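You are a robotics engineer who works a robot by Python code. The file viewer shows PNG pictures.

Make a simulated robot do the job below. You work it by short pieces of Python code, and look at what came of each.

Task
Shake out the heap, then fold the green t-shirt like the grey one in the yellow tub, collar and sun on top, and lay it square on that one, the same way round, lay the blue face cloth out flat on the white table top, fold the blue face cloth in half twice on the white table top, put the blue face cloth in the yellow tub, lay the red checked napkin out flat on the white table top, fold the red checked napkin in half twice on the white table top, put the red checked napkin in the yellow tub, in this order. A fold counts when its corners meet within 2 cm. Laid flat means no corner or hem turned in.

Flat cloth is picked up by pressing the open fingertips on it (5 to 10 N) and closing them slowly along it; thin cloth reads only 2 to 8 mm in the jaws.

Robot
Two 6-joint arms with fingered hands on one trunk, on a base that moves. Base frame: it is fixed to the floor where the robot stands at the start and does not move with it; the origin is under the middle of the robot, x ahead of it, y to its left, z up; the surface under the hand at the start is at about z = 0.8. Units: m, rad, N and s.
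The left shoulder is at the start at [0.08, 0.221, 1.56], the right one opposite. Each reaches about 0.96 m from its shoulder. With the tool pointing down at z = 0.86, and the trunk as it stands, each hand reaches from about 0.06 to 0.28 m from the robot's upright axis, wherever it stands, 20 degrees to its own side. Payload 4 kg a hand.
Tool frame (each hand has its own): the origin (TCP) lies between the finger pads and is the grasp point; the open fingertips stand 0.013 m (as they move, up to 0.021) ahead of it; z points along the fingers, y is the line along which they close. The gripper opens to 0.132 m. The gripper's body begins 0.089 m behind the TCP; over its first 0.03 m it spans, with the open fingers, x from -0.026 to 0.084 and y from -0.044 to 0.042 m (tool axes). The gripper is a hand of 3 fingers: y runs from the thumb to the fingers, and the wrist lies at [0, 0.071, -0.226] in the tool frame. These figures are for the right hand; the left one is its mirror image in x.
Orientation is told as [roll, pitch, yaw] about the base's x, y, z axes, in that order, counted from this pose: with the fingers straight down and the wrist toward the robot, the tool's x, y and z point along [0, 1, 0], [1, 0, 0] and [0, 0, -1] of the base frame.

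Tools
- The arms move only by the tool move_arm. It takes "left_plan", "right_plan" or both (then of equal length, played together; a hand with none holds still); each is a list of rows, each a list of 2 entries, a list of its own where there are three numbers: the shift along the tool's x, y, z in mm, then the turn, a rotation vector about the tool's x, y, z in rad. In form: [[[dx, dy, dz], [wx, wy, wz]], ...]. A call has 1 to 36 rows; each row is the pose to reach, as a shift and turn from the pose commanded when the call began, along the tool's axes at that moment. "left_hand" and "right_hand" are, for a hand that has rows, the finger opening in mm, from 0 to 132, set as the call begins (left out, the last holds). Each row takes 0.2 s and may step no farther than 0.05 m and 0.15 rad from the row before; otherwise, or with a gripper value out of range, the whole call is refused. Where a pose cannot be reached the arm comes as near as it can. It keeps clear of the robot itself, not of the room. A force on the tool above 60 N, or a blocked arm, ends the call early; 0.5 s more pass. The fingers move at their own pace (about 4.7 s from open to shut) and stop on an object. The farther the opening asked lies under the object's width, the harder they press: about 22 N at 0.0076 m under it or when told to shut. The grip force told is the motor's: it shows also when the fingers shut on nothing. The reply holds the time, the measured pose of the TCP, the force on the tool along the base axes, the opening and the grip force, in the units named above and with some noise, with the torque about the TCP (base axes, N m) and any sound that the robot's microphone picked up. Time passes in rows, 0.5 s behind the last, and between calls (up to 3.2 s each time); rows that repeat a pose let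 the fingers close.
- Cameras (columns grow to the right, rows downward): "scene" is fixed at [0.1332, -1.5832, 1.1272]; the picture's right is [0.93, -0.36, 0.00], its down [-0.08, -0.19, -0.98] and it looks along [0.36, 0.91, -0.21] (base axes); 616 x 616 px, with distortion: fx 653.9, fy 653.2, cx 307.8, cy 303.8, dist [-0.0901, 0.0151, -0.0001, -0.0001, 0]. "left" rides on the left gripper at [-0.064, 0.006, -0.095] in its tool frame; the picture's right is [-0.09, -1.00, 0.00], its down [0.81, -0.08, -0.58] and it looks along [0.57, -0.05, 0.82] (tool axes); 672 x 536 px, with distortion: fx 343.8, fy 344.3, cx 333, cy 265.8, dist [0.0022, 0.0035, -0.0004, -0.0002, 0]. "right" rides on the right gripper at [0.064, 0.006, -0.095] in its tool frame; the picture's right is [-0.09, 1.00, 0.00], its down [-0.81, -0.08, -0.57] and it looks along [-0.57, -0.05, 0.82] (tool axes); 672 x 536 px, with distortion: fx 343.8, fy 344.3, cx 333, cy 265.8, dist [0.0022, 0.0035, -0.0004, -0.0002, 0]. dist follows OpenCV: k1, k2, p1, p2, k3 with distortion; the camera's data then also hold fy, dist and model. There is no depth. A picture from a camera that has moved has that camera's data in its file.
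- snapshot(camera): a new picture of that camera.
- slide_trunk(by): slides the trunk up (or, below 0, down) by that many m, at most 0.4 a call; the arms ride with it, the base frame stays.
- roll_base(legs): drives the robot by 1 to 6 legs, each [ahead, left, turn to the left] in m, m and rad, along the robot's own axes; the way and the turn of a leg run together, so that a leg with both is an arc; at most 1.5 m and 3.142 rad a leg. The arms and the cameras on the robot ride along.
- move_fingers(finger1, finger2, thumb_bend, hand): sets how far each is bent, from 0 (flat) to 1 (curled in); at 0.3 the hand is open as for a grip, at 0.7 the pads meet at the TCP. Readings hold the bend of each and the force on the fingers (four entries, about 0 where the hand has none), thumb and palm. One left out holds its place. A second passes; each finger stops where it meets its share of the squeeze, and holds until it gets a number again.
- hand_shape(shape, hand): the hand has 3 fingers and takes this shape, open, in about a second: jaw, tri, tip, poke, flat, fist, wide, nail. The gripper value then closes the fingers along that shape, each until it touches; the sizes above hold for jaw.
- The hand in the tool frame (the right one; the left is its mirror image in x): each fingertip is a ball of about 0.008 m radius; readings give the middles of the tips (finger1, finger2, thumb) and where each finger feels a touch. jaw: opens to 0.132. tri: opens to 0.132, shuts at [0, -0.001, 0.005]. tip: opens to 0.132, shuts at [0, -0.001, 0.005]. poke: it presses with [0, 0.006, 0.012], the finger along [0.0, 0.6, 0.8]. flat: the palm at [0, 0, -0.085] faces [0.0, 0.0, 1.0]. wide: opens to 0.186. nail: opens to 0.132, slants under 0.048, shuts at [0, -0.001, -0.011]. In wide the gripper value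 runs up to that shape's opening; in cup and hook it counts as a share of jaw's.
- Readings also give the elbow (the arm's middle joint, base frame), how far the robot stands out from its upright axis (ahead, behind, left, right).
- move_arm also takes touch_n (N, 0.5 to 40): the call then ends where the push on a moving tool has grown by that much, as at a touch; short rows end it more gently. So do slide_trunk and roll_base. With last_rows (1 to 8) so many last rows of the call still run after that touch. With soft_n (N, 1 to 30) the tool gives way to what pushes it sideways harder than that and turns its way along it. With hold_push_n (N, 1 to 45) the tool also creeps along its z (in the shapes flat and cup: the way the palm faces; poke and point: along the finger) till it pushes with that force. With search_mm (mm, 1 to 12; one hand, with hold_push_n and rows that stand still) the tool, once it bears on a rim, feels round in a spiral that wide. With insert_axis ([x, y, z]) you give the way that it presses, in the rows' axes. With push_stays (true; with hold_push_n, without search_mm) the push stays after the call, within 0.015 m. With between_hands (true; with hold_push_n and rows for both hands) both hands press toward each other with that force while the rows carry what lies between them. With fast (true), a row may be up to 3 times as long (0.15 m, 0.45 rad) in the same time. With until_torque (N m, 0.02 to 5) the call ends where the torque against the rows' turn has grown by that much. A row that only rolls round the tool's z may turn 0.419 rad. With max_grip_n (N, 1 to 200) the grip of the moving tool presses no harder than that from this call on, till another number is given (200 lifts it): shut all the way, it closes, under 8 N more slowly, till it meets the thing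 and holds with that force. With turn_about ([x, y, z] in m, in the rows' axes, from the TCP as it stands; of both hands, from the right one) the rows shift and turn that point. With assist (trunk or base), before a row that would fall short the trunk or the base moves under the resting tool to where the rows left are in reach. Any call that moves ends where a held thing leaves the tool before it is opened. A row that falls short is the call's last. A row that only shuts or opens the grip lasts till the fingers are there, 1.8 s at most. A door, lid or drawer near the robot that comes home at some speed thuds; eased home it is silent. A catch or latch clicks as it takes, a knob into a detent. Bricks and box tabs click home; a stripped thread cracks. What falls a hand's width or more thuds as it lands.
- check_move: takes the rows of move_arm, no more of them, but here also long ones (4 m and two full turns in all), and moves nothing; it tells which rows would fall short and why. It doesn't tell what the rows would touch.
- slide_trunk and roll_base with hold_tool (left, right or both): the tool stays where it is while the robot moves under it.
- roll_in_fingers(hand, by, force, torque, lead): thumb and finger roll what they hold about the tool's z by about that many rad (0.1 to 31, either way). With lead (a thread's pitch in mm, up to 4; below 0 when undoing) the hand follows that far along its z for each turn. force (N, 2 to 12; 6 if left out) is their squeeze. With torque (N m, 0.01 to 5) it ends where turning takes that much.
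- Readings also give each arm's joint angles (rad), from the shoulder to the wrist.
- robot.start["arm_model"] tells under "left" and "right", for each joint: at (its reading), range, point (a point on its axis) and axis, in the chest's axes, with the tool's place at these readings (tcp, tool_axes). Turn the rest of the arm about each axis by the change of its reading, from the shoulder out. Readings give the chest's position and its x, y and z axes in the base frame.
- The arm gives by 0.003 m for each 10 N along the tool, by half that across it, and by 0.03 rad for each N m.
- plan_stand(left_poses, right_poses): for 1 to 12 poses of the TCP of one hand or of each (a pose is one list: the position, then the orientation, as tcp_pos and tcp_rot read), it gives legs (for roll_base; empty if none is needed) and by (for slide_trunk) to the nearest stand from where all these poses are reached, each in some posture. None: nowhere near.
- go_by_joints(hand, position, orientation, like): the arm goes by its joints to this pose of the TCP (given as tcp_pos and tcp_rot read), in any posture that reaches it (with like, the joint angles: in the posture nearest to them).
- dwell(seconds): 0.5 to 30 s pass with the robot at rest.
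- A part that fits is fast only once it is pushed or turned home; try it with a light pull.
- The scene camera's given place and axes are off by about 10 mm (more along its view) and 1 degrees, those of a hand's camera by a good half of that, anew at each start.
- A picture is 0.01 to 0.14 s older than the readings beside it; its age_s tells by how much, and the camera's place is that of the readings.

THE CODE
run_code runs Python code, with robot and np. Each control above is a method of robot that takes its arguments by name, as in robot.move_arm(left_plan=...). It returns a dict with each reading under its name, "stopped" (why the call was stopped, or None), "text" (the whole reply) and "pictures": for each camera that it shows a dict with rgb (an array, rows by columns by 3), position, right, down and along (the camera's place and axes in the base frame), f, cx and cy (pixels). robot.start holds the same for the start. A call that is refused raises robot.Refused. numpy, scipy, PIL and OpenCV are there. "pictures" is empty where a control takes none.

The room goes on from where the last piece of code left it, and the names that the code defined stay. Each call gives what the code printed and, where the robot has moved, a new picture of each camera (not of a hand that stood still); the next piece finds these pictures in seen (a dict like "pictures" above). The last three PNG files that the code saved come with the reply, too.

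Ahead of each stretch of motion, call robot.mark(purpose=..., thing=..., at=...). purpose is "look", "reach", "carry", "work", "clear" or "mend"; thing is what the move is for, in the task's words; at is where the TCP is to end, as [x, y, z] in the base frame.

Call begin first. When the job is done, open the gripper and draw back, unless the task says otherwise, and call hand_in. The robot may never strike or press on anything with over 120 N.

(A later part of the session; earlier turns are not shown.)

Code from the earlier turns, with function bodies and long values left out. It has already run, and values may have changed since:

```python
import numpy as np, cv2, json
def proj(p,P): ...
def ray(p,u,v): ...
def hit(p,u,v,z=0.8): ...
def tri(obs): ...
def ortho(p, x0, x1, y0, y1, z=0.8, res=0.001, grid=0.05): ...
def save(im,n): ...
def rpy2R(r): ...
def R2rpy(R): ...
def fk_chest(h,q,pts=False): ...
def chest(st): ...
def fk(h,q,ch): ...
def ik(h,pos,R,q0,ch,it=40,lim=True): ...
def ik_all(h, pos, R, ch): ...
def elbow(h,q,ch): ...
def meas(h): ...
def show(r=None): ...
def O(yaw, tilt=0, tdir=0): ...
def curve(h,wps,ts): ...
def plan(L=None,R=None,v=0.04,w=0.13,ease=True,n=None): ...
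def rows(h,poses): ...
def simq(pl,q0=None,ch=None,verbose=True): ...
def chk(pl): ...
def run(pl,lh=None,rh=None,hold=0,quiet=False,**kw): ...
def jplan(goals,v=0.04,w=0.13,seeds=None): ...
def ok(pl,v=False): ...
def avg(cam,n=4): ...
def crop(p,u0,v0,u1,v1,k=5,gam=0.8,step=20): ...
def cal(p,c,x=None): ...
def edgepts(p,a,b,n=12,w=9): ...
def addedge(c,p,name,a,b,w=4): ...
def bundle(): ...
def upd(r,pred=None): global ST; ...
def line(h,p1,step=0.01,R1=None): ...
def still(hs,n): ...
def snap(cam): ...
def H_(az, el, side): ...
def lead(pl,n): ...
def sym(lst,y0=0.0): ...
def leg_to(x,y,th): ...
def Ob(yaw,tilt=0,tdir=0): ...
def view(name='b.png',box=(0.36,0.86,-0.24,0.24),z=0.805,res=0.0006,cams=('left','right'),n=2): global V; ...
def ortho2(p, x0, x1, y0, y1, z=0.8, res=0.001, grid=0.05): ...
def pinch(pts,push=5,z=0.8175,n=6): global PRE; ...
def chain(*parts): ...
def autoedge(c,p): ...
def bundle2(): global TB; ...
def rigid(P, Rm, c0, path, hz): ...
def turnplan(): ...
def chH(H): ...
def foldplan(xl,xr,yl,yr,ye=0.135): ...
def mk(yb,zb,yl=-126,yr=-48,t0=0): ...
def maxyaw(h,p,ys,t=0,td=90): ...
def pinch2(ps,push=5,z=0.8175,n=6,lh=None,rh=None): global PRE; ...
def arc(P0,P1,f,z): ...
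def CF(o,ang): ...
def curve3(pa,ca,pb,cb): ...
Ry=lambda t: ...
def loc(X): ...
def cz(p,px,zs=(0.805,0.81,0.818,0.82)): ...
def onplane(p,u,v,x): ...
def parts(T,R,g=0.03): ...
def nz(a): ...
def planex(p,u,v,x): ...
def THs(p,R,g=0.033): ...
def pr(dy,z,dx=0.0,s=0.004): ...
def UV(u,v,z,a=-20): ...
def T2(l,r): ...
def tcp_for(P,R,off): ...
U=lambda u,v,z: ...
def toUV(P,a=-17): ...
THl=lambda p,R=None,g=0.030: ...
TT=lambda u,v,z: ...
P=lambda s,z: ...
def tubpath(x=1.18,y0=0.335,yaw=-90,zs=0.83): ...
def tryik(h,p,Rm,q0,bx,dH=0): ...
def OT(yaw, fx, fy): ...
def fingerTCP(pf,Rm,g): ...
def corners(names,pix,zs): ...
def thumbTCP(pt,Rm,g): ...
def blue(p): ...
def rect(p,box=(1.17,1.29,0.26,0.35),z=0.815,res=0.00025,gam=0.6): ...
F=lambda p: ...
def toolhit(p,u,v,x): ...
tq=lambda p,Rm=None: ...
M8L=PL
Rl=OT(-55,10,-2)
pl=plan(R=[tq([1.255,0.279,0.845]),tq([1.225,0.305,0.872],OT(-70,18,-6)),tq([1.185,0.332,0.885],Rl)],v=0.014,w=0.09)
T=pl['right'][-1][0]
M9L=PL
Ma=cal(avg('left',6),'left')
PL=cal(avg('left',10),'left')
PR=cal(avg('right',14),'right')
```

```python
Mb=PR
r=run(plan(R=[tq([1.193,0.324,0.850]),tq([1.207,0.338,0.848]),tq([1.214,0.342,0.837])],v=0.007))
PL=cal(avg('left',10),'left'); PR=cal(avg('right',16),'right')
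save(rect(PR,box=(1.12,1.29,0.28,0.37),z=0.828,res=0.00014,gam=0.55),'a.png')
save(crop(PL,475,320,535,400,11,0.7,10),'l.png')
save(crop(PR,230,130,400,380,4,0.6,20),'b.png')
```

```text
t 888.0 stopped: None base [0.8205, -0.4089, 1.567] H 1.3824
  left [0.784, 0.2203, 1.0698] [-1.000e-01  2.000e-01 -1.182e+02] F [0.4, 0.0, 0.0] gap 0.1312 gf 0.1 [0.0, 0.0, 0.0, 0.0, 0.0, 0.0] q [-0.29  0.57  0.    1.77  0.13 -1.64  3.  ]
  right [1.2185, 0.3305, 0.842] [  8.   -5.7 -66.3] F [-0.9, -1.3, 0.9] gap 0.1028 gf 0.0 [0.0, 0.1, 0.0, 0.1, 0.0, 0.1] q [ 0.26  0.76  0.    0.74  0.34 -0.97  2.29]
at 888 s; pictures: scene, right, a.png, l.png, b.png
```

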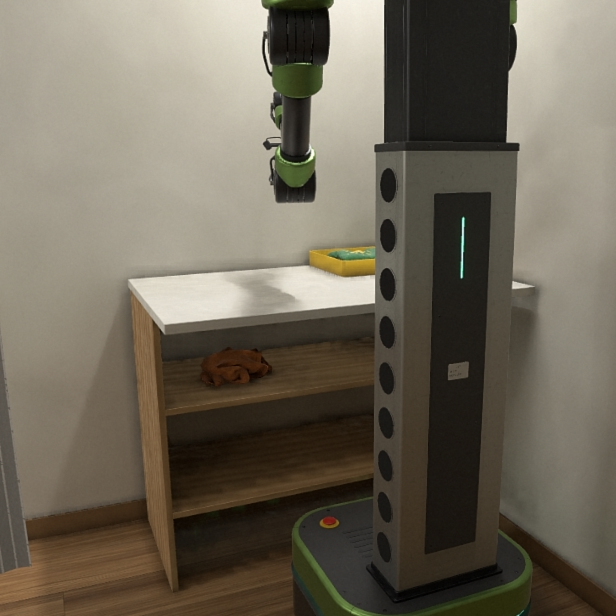

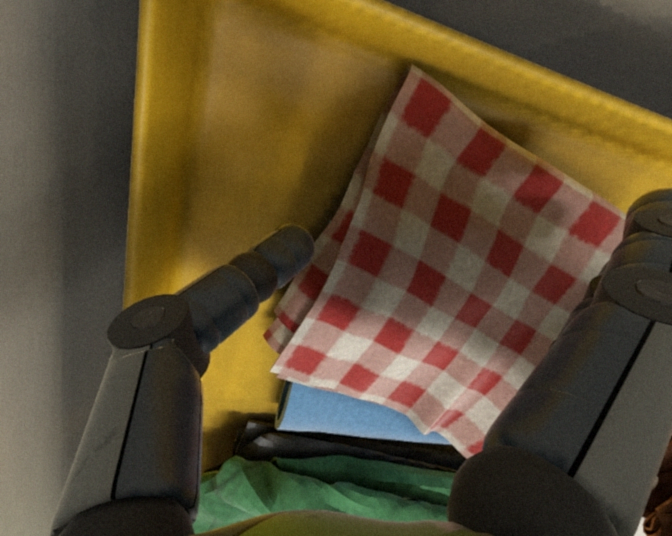

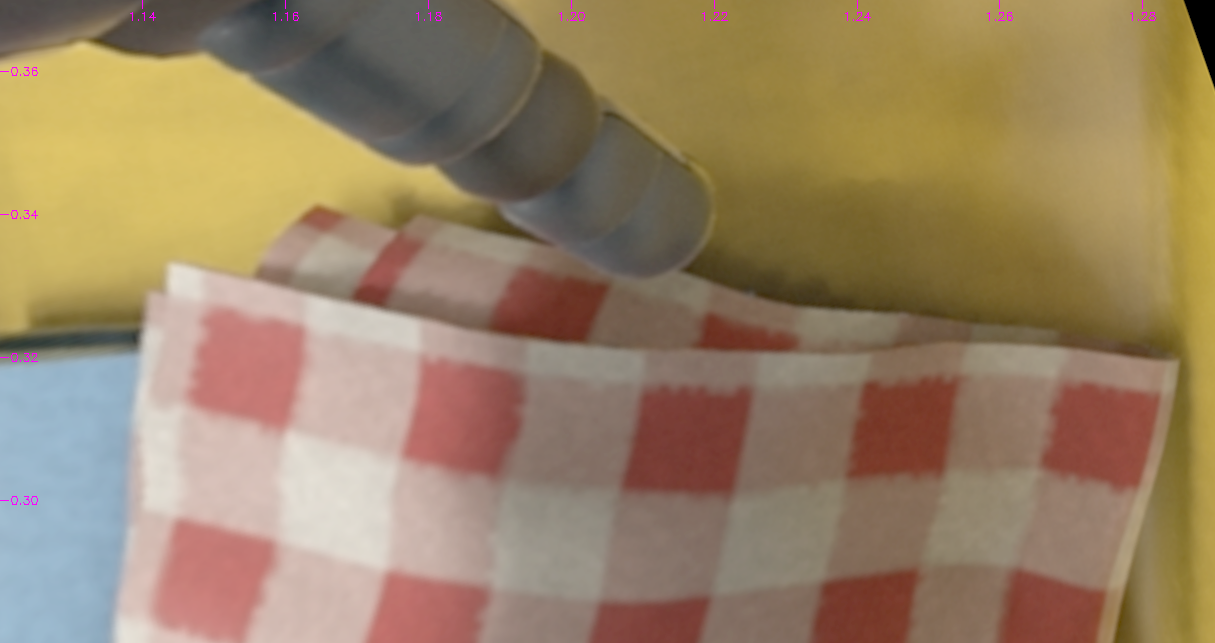

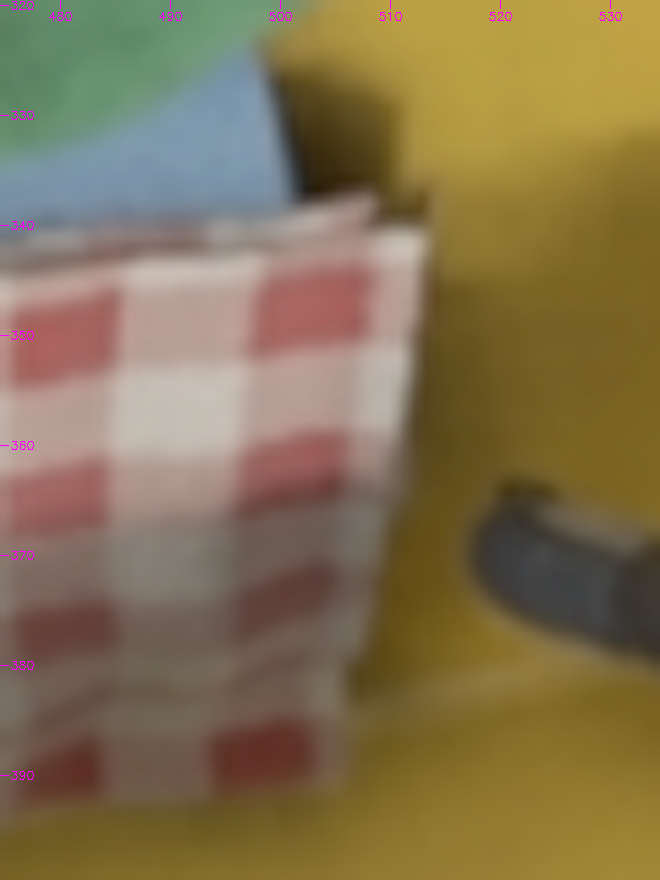

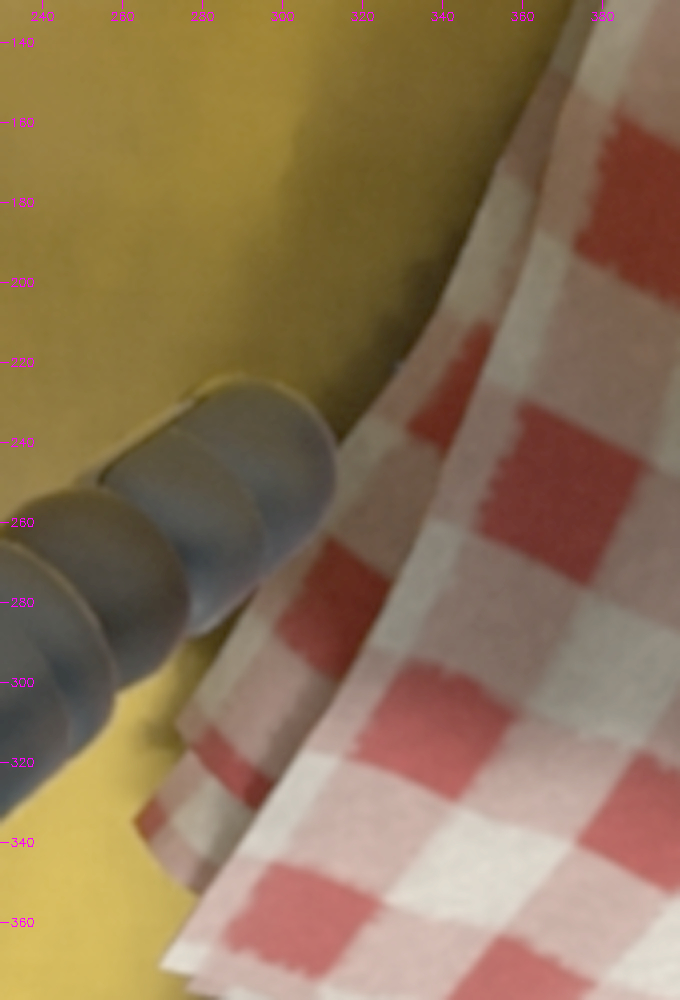

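```python
Mc=PR; McL=PL
r=run(plan(R=[tq([1.206,0.334,0.8365]),tq([1.202,0.3265,0.835]),tq([1.201,0.3255,0.831])],v=0.005),quiet=True)
Ma=cal(avg('left',6),'left'); Md=cal(avg('right',10),'right')
r=run(plan(R=[tq([1.183,0.3245,0.831])],v=0.004))
PL=cal(avg('left',10),'left'); PR=cal(avg('right',14),'right')
save(np.vstack([rect(p,box=(1.09,1.29,0.28,0.36),z=0.828,res=0.00017,gam=0.6)[:470,:1170] for p in (Md,PR)]),'a.png')
save(np.hstack([crop(p,475,315,530,375,8,0.7,10) for p in (McL,Ma,PL)]),'l.png')
```

```text
t 891.6 stopped: None base [0.8205, -0.4089, 1.567] H 1.3824
  left [0.7838, 0.2203, 1.0698] [-1.000e-01  2.000e-01 -1.182e+02] F [0.2, -0.1, 0.1] gap 0.1312 gf 0.0 [0.0, 0.0, 0.0, 0.1, 0.1, 0.1] q [-0.29  0.57  0.    1.77  0.13 -1.64  3.  ]
  right [1.1879, 0.3131, 0.8358] [  8.5  -5.9 -66.7] F [0.3, -0.8, 1.3] gap 0.1028 gf 0.0 [0.1, 0.1, 0.1, 0.0, 0.0, 0.0] q [ 0.22  0.65  0.    0.91  0.28 -1.01  2.37]
at 892 s; pictures: scene, right, a.png, l.png
```

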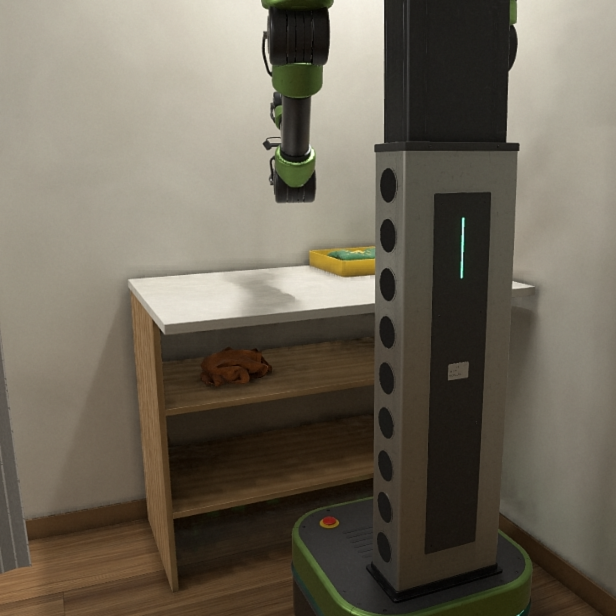

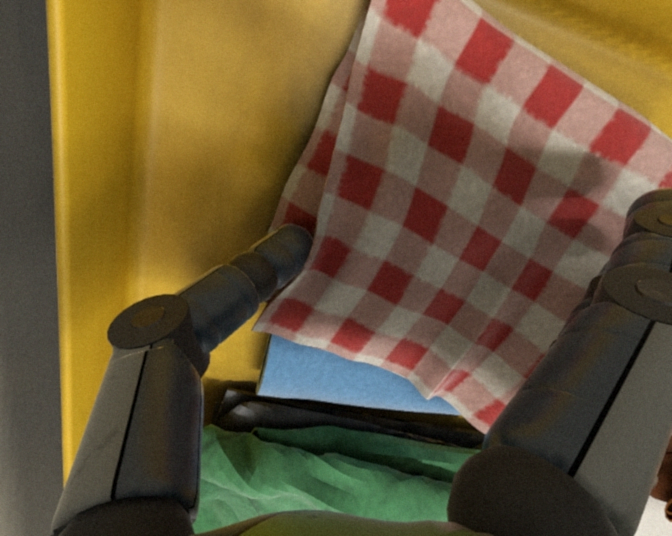

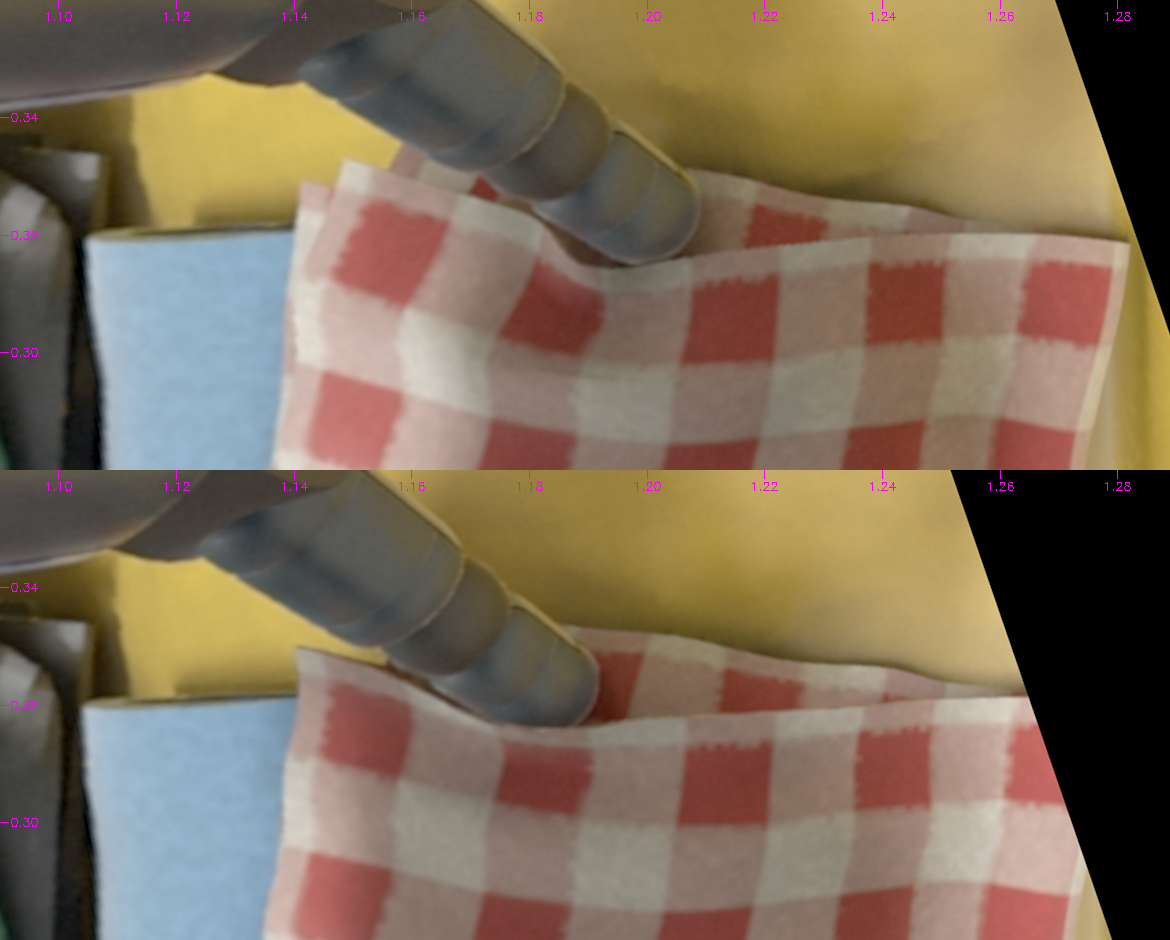

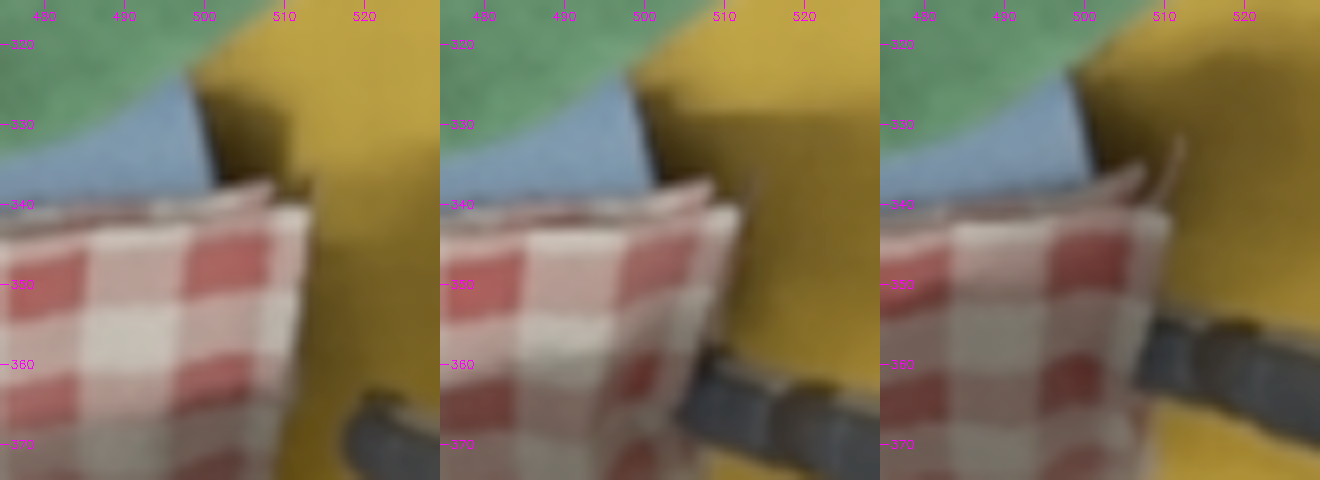

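```python
Me=PR; MeL=PL
r=run(plan(R=[tq([1.1825,0.3245,0.8283]),tq([1.170,0.3240,0.8283])],v=0.003))
PL=cal(avg('left',10),'left'); PR=cal(avg('right',14),'right')
save(np.vstack([rect(p,box=(1.09,1.29,0.28,0.36),z=0.828,res=0.00017,gam=0.6)[:470,:1170] for p in (Me,PR)]),'a.png')
save(np.hstack([crop(p,475,315,530,375,10,0.7,10) for p in (MeL,PL)]),'l.png')
```

```text
t 893.5 stopped: None base [0.8205, -0.4089, 1.567] H 1.3824
  left [0.7838, 0.2203, 1.0698] [-1.000e-01  2.000e-01 -1.182e+02] F [0.4, 0.0, -0.3] gap 0.1312 gf 0.1 [0.0, 0.0, 0.0, 0.0, 0.1, 0.0] q [-0.29  0.57  0.    1.77  0.13 -1.64  3.  ]
  right [1.1747, 0.3124, 0.8339] [  8.4  -5.9 -66.2] F [-0.3, -0.6, 1.0] gap 0.1028 gf 0.0 [0.0, 0.0, 0.0, 0.0, 0.0, 0.0] q [ 0.2   0.64  0.    0.93  0.28 -1.01  2.39]
at 893 s; pictures: scene, right, a.png, l.png
```

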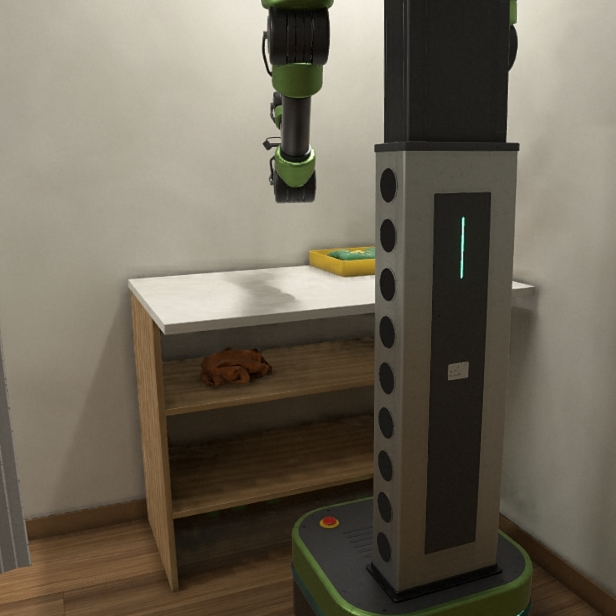

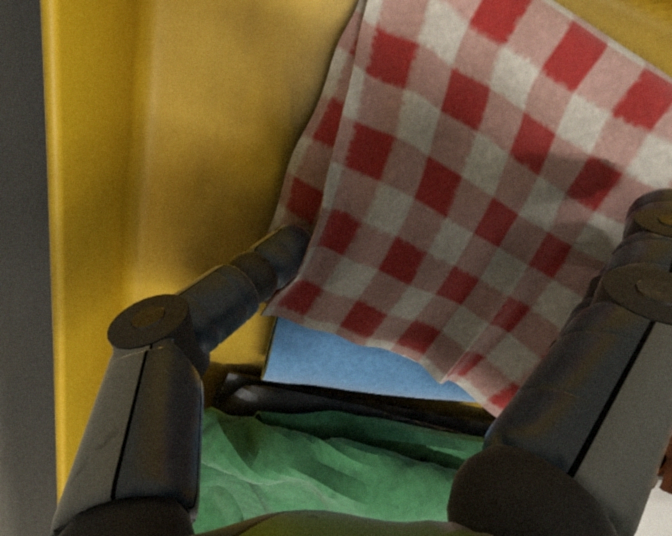

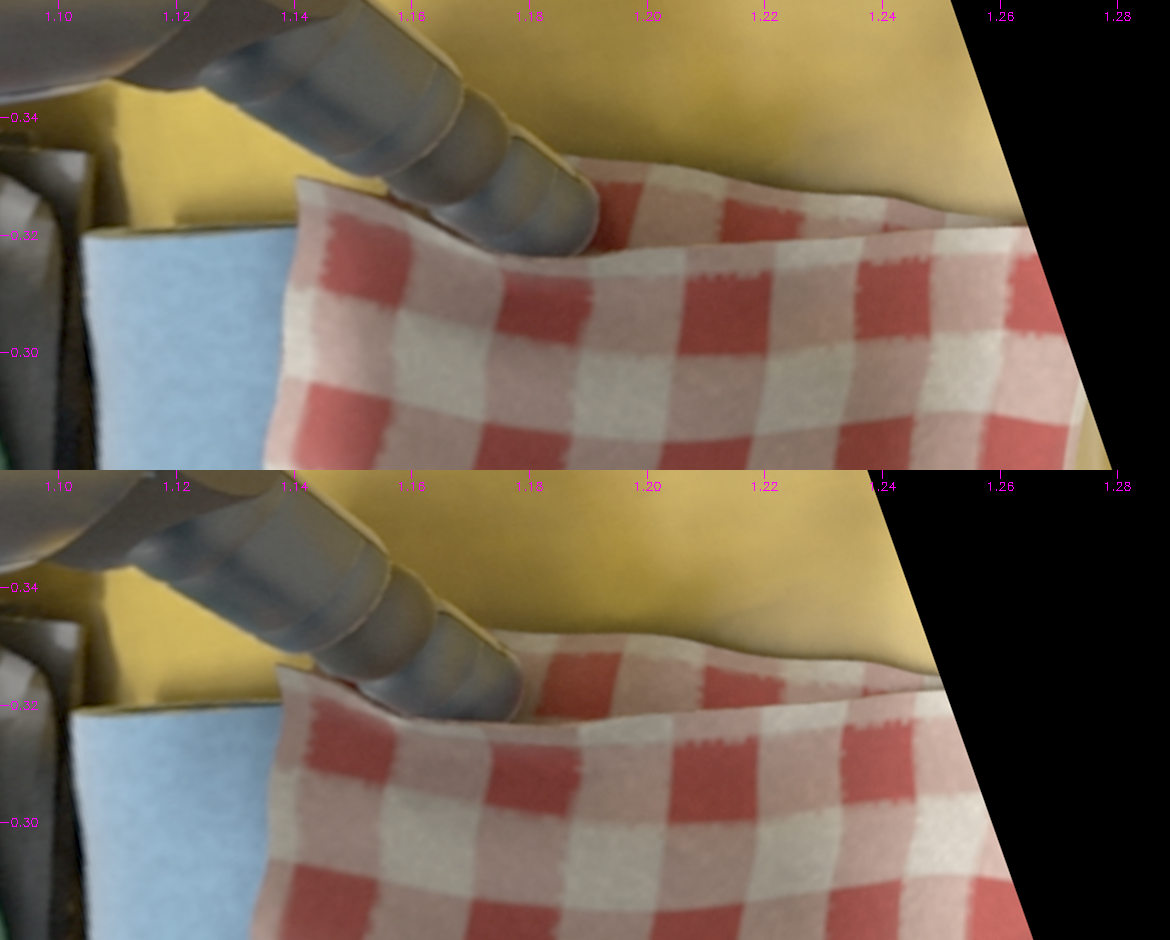

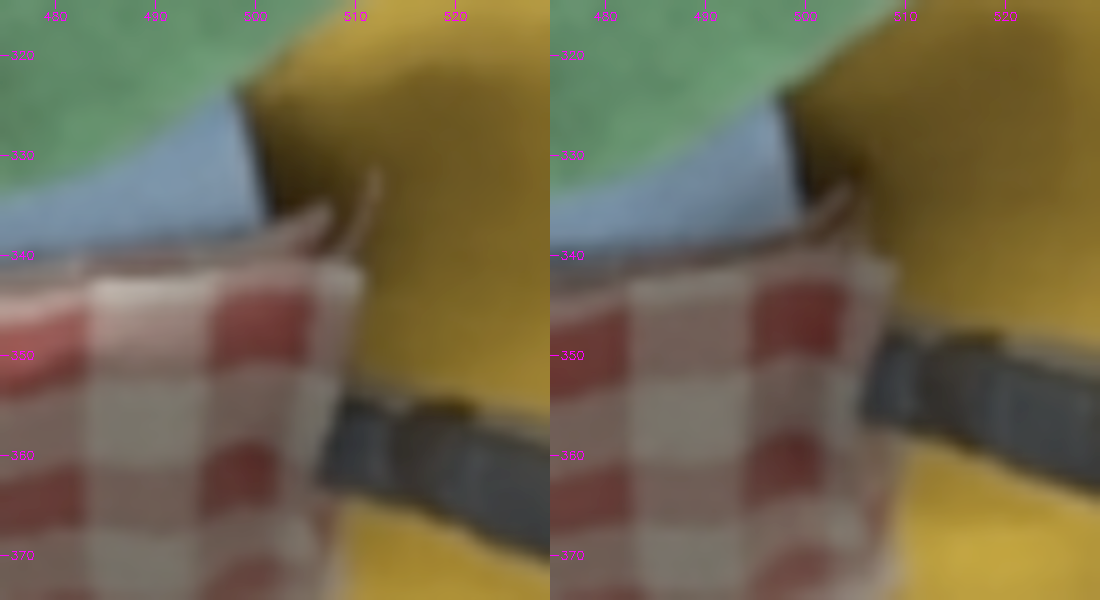

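```python
Rl=OT(-55,8,0)
pl=plan(R=[tq([1.172,0.330,0.842]),tq([1.190,0.336,0.862]),tq([1.208,0.336,0.878],Rl)],v=0.010,w=0.06)
r=run(pl)
PL=cal(avg('left',12),'left'); PR=cal(avg('right',20),'right')
save(rect(PR,box=(1.08,1.30,0.15,0.37),z=0.825,res=0.0002,gam=0.6),'a.png')
save(crop(PL,480,320,530,370,20,0.7,5),'l.png')
```

```text
t 895.9 stopped: None base [0.8205, -0.4089, 1.567] H 1.3824
  left [0.7841, 0.2203, 1.0698] [-1.000e-01  2.000e-01 -1.182e+02] F [0.2, -0.1, 0.0] gap 0.1312 gf 0.1 [0.1, 0.0, 0.0, 0.1, 0.0, 0.0] q [-0.29  0.57  0.    1.77  0.13 -1.64  3.  ]
  right [1.2153, 0.3254, 0.882] [  6.4  -4.3 -55.3] F [-1.2, -0.9, 0.8] gap 0.1028 gf 0.0 [0.0, 0.0, 0.0, 0.0, 0.0, 0.0] q [ 0.29  0.73  0.    0.91  0.45 -1.18  2.12]
at 896 s; pictures: scene, right, a.png, l.png
```

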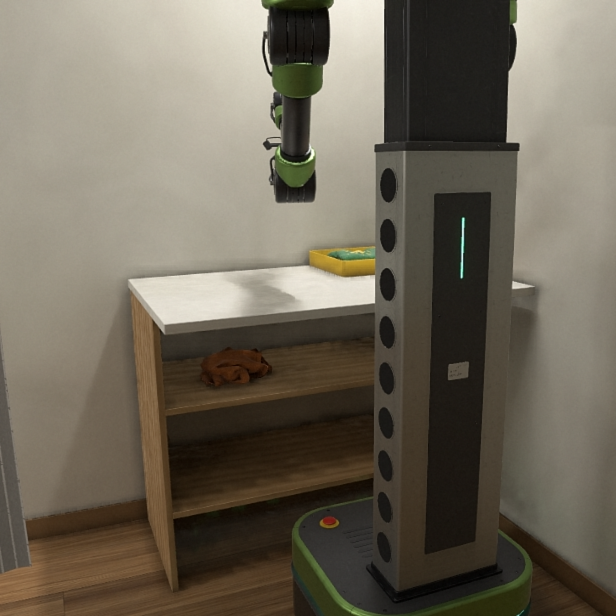

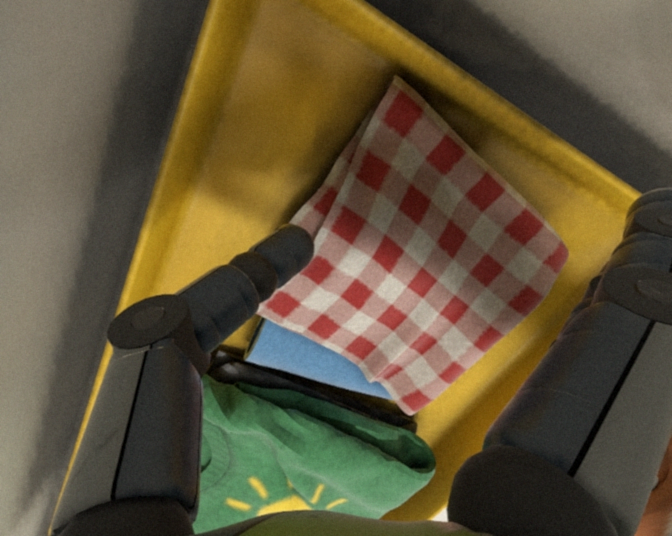

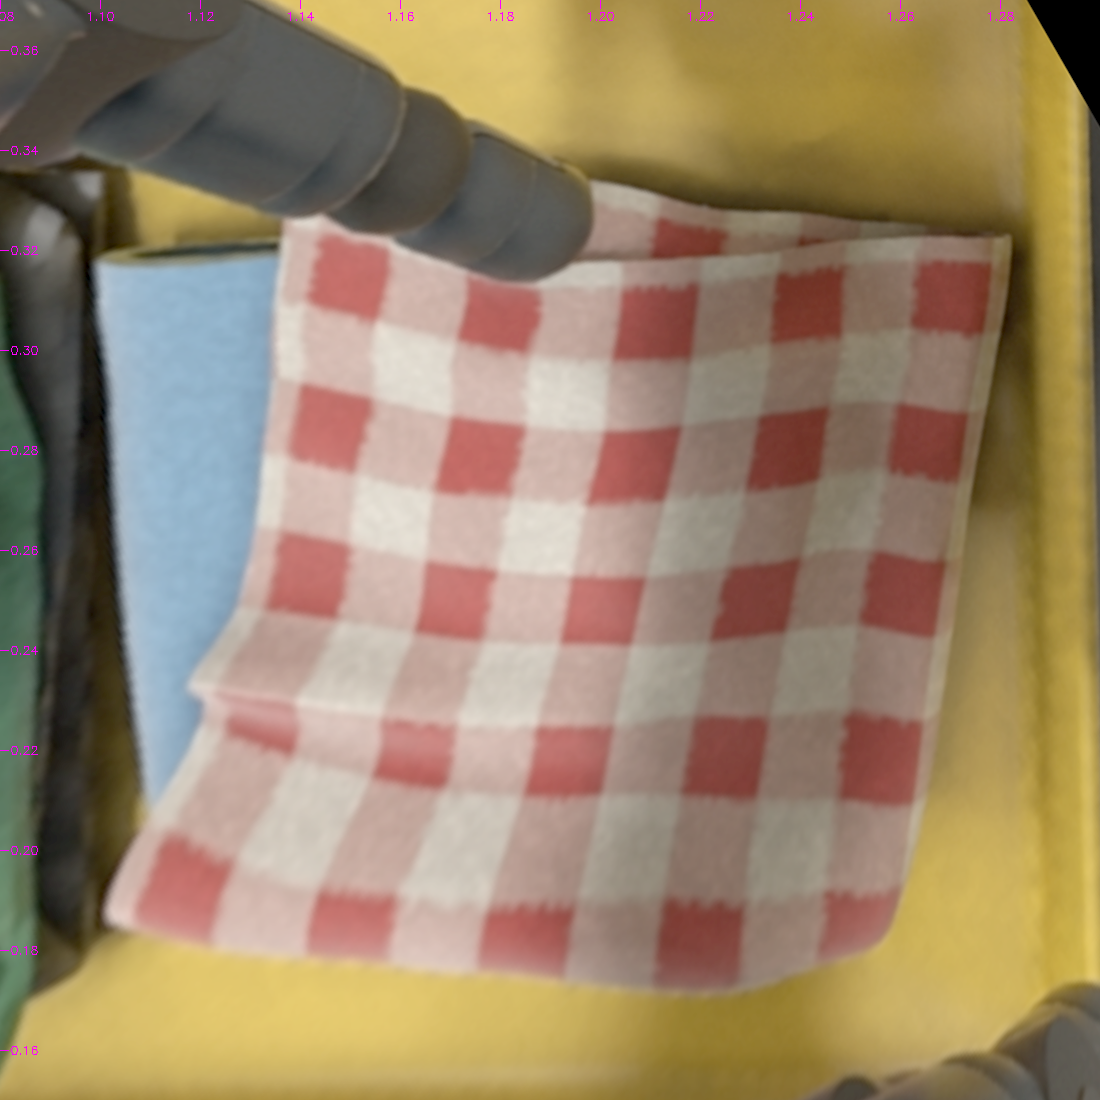

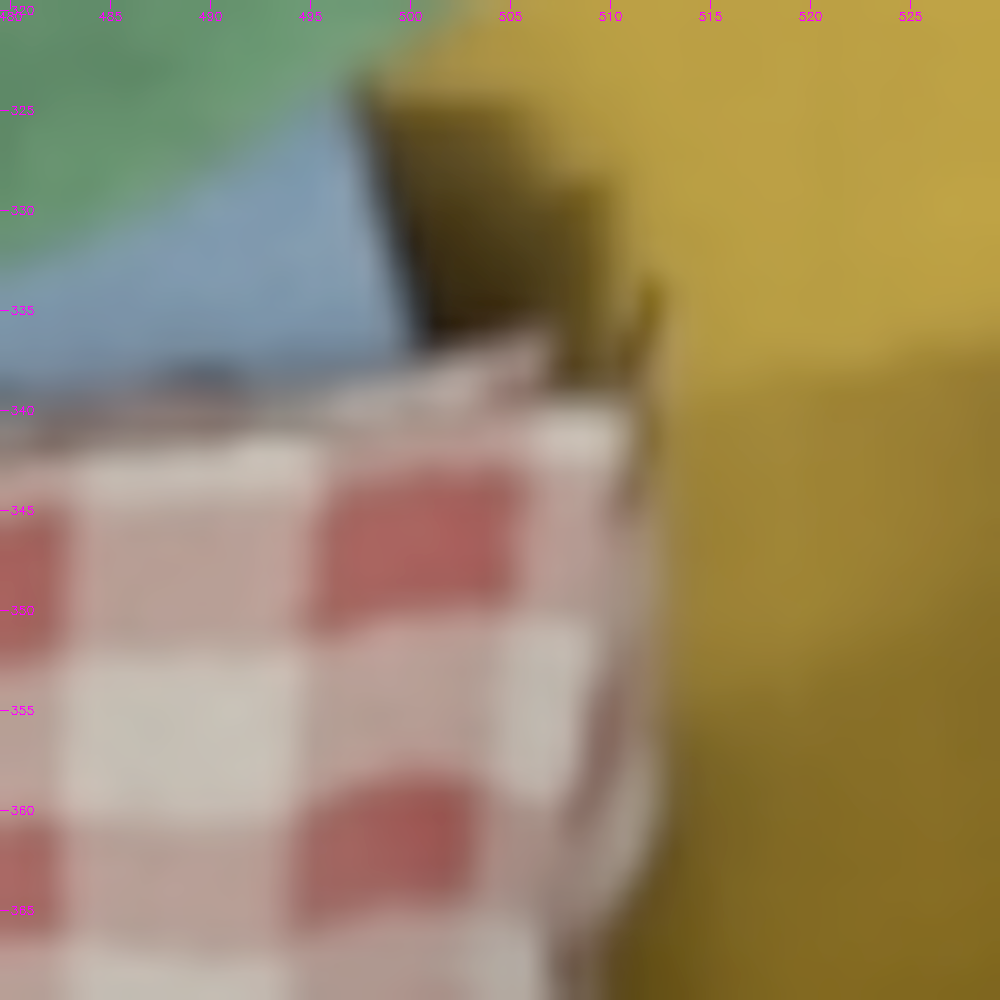

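```python
Mf=PR; MfL=PL
print([hit(PL,512.5,358,z).round(4) for z in (0.82,0.825,0.83)])
Rq=OT(-60,15,2)
T,_=tq([1.199,0.347,0.820])
print({n:(T+Rq@np.array(v)).round(3).tolist() for n,v in [('knuck',[0,-0.04,-0.046]),('body2',[0.028,-0.046,-0.138]),('cam',[0.084,0.006,-0.10]),('f1',[0.011,0.103,-0.013]),('f2',[-0.012,0.103,-0.013])]})
robot.mark(purpose="mend",thing="red checked napkin",at=[float(x) for x in tq([1.199,0.326,0.844])[0]])
r=run(plan(R=[tq([1.201,0.346,0.850]),tq([1.199,0.347,0.820])],v=0.012,w=0.06),quiet=True)
Mg=cal(avg('right',12),'right')
r=run(plan(R=[tq([1.199,0.341,0.821]),tq([1.199,0.337,0.828]),tq([1.199,0.333,0.838]),tq([1.199,0.326,0.843])],v=0.006))
PL=cal(avg('left',10),'left'); PR=cal(avg('right',14),'right')
save(np.hstack([crop(p,220,120,420,380,3,0.55,20) for p in (Mg,PR)]),'a.png')
save(crop(PL,470,315,545,400,10,0.7,10),'l.png')
```

```text
[array([1.2024, 0.3333, 0.82  ]), array([1.1954, 0.3319, 0.825 ]), array([1.1884, 0.3305, 0.83  ])]
{'knuck': [1.173, 0.369, 0.865], 'body2': [1.17, 0.385, 0.96], 'cam': [1.252, 0.369, 0.942], 'f1': [1.26, 0.251, 0.85], 'f2': [1.241, 0.24, 0.845]}
t 899.8 stopped: None base [0.8205, -0.4089, 1.567] H 1.3824
  left [0.7839, 0.2203, 1.0698] [-1.000e-01  2.000e-01 -1.182e+02] F [0.3, 0.0, -0.3] gap 0.1312 gf 0.1 [0.0, 0.0, 0.0, 0.1, 0.1, 0.1] q [-0.29  0.57  0.    1.77  0.13 -1.64  3.  ]
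  right [1.2042, 0.3142, 0.8471] [ 14.1  -5.7 -60.6] F [-0.5, -0.7, 1.0] gap 0.1028 gf 0.1 [0.0, 0.0, 0.0, 0.1, 0.0, 0.1] q [ 0.23  0.61  0.    1.    0.29 -1.04  2.22]
at 900 s; pictures: scene, right, a.png, l.png
```

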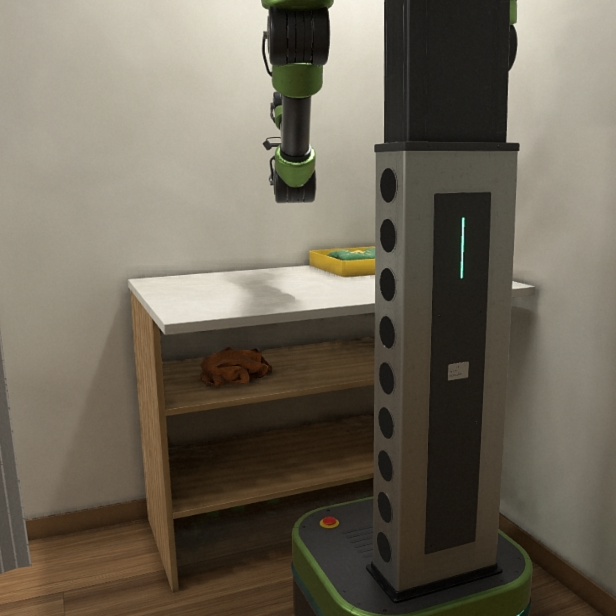

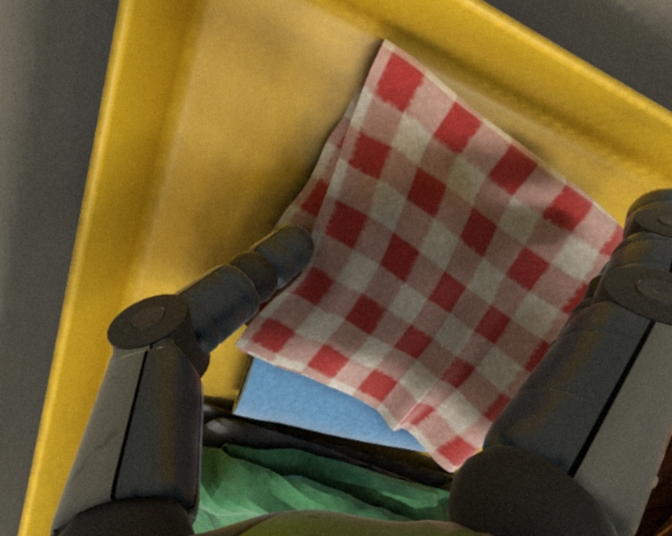

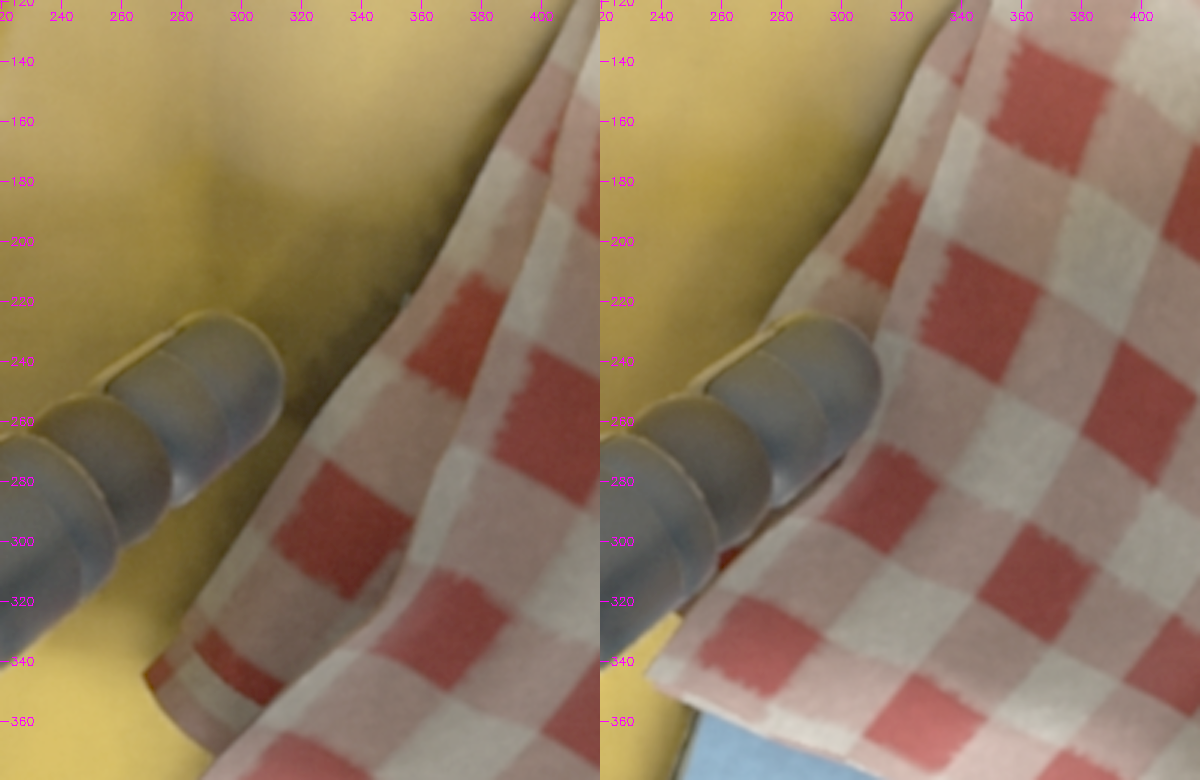

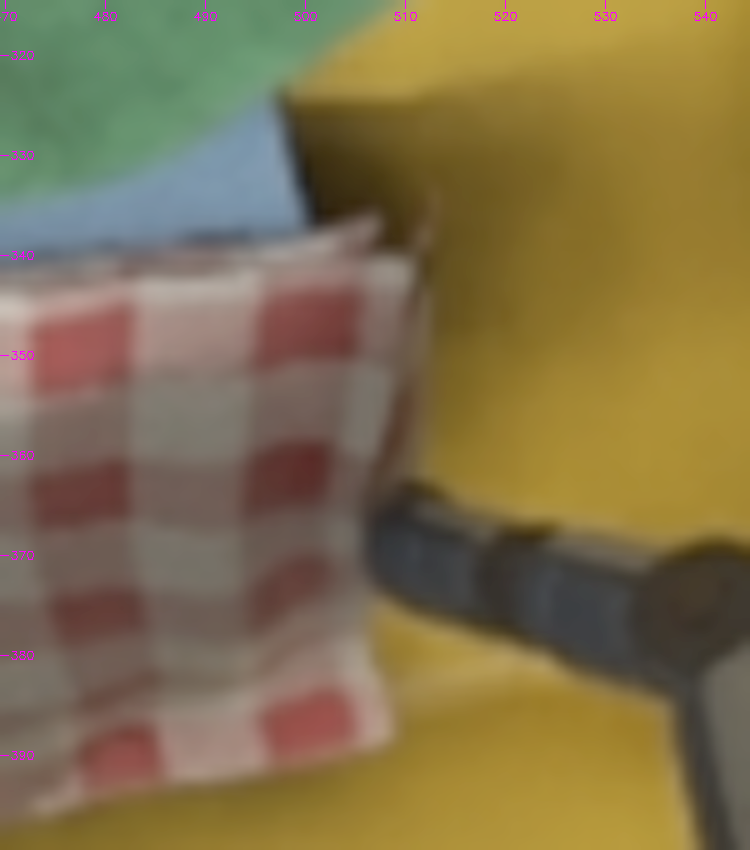

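```python
def T3(obs):
    X,e=tri(obs);return X.round(4),np.round(np.linalg.norm(e),1)
print('L2',T3([(Mg,267,345),(MfL,513,333)]))
for v in (335,337,339): print('L3',T3([(Mg,278,331),(MfL,513.5,v)]))
print('L4',T3([(PR,234.5,344),(PL,511,340.3)]))
print('L1',[hit(PL,507.5,336,z).round(4) for z in (0.826,0.83)])
print('hem',T3([(Mg,318,268),(MfL,512.5,357)]))
print('B?',hit(Mg,355,218,0.81).round(4),hit(Mg,355,218,0.822).round(4))
save(crop(Mg,255,190,400,385,5,0.5,20),'a.png')
save(crop(Mg,335,195,385,245,18,0.45,10),'b.png')
```

```text
L2 (array([1.1528, 0.3398, 0.8164]), np.float64(0.6))
L3 (array([1.1597, 0.3391, 0.8148]), np.float64(4.3))
L3 (array([1.1611, 0.3387, 0.8169]), np.float64(2.8))
L3 (array([1.1625, 0.3384, 0.819 ]), np.float64(1.1))
L4 (array([1.145 , 0.3307, 0.8337]), np.float64(1.1))
L1 [array([1.1442, 0.3297, 0.826 ]), array([1.1392, 0.3286, 0.83  ])]
hem (array([1.1961, 0.3335, 0.8227]), np.float64(2.1))
B? [1.2171 0.3266 0.81  ] [1.2188 0.3293 0.822 ]
at 900 s; pictures: a.png, b.png
```

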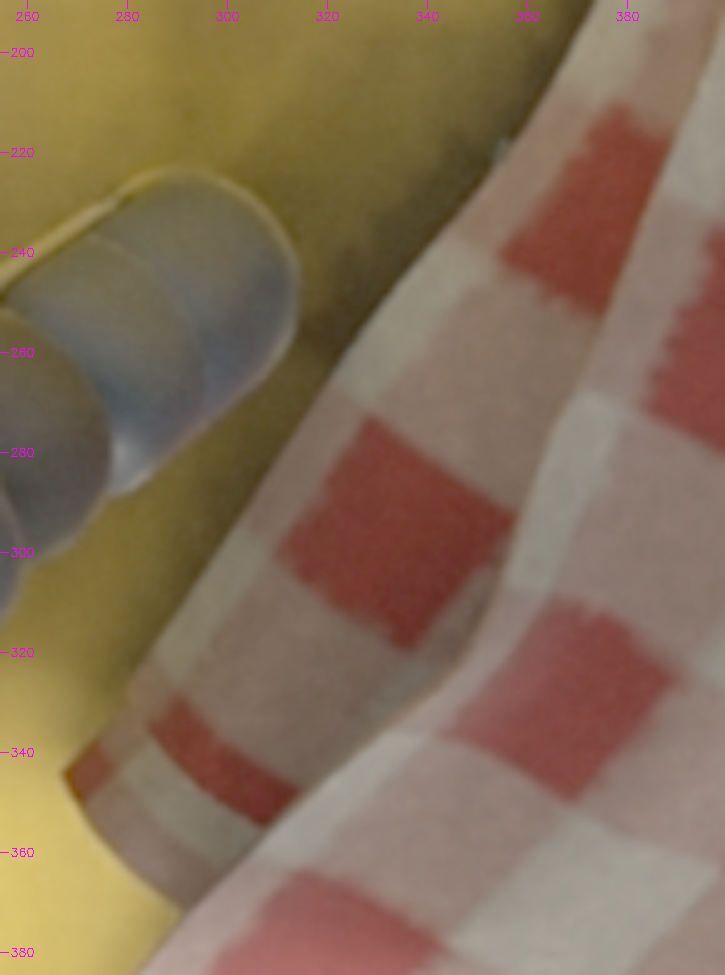

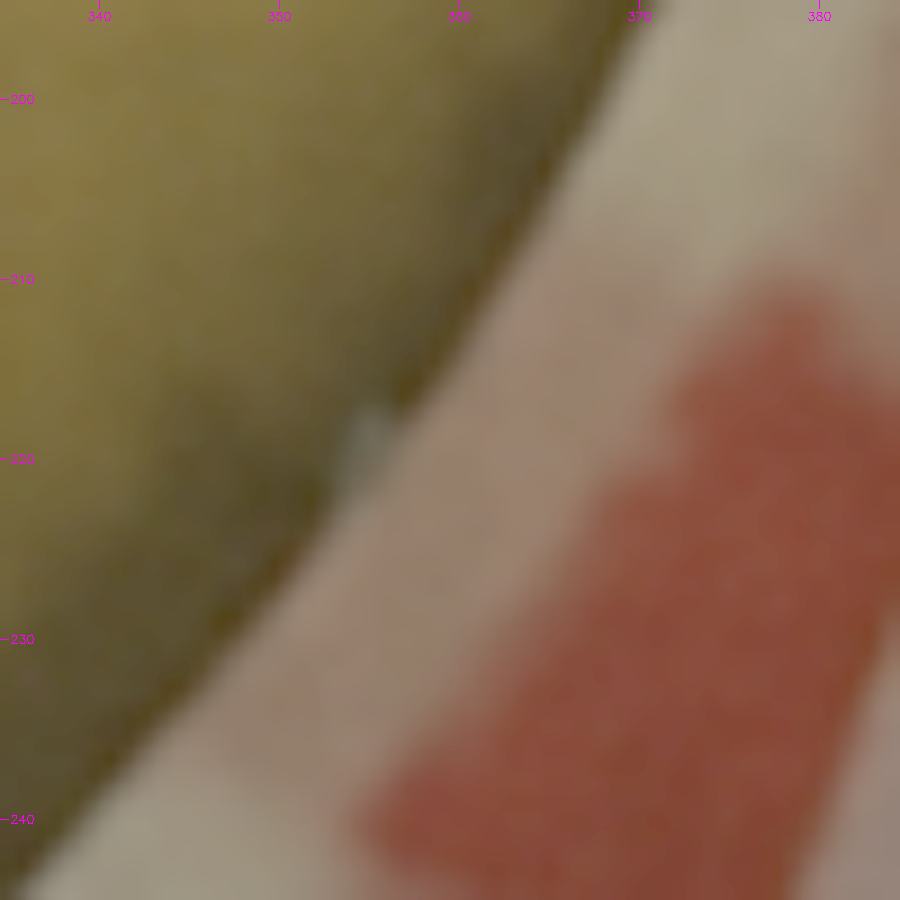

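```python
Rq=OT(-60,19,0)
T,_=tq([1.188,0.345,0.8145])
print({n:(T+Rq@np.array(v)).round(3).tolist() for n,v in [('knuck',[0,-0.04,-0.046]),('body2',[0.028,-0.046,-0.138]),('cam',[0.084,0.006,-0.10]),('f1',[0.011,0.103,-0.013]),('f2',[-0.012,0.103,-0.013])]})
r=run(plan(R=[tq([1.194,0.340,0.843]),tq([1.189,0.347,0.832]),tq([1.188,0.3465,0.8145])],v=0.010,w=0.05))
r=run(plan(R=[tq([1.188,0.338,0.8145]),tq([1.188,0.335,0.822]),tq([1.188,0.333,0.836]),tq([1.188,0.327,0.843])],v=0.006))
PL=cal(avg('left',10),'left'); PR=cal(avg('right',14),'right')
save(crop(PR,200,100,420,380,4,0.55,20),'a.png')
save(crop(PL,470,315,545,400,10,0.7,10),'l.png')
```

```text
{'knuck': [1.159, 0.369, 0.857], 'body2': [1.149, 0.388, 0.951], 'cam': [1.232, 0.371, 0.939], 'f1': [1.247, 0.25, 0.852], 'f2': [1.228, 0.239, 0.846]}
t 901.6 stopped: None base [0.8205, -0.4089, 1.567] H 1.3824
  left [0.7838, 0.2202, 1.0698] [-1.000e-01  2.000e-01 -1.182e+02] F [0.2, -0.1, 0.1] gap 0.1312 gf 0.0 [0.0, 0.1, 0.0, 0.1, 0.1, 0.1] q [-0.29  0.57  0.    1.77  0.13 -1.64  3.  ]
  right [1.1935, 0.3363, 0.8216] [ 16.6  -9.6 -61.3] F [-0.4, -1.3, 2.2] gap 0.1024 gf 0.4 [0.0, 0.0, 0.1, 0.1, 0.8, 0.1] q [ 0.18  0.74  0.    0.71  0.2  -0.88  2.26]
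t 903.8 stopped: None base [0.8205, -0.4089, 1.567] H 1.3824
  left [0.7838, 0.2203, 1.0698] [-1.000e-01  2.000e-01 -1.182e+02] F [0.2, 0.1, 0.1] gap 0.1312 gf 0.1 [0.0, 0.0, 0.0, 0.0, 0.1, 0.1] q [-0.29  0.57  0.    1.77  0.13 -1.64  3.  ]
  right [1.1926, 0.3147, 0.8477] [ 16.6  -9.6 -61.3] F [0.2, -1.0, 1.2] gap 0.103 gf 0.0 [0.0, 0.0, 0.0, 0.1, 0.1, 0.1] q [ 0.18  0.62  0.    0.99  0.18 -1.04  2.29]
at 904 s; pictures: scene, right, a.png, l.png
```

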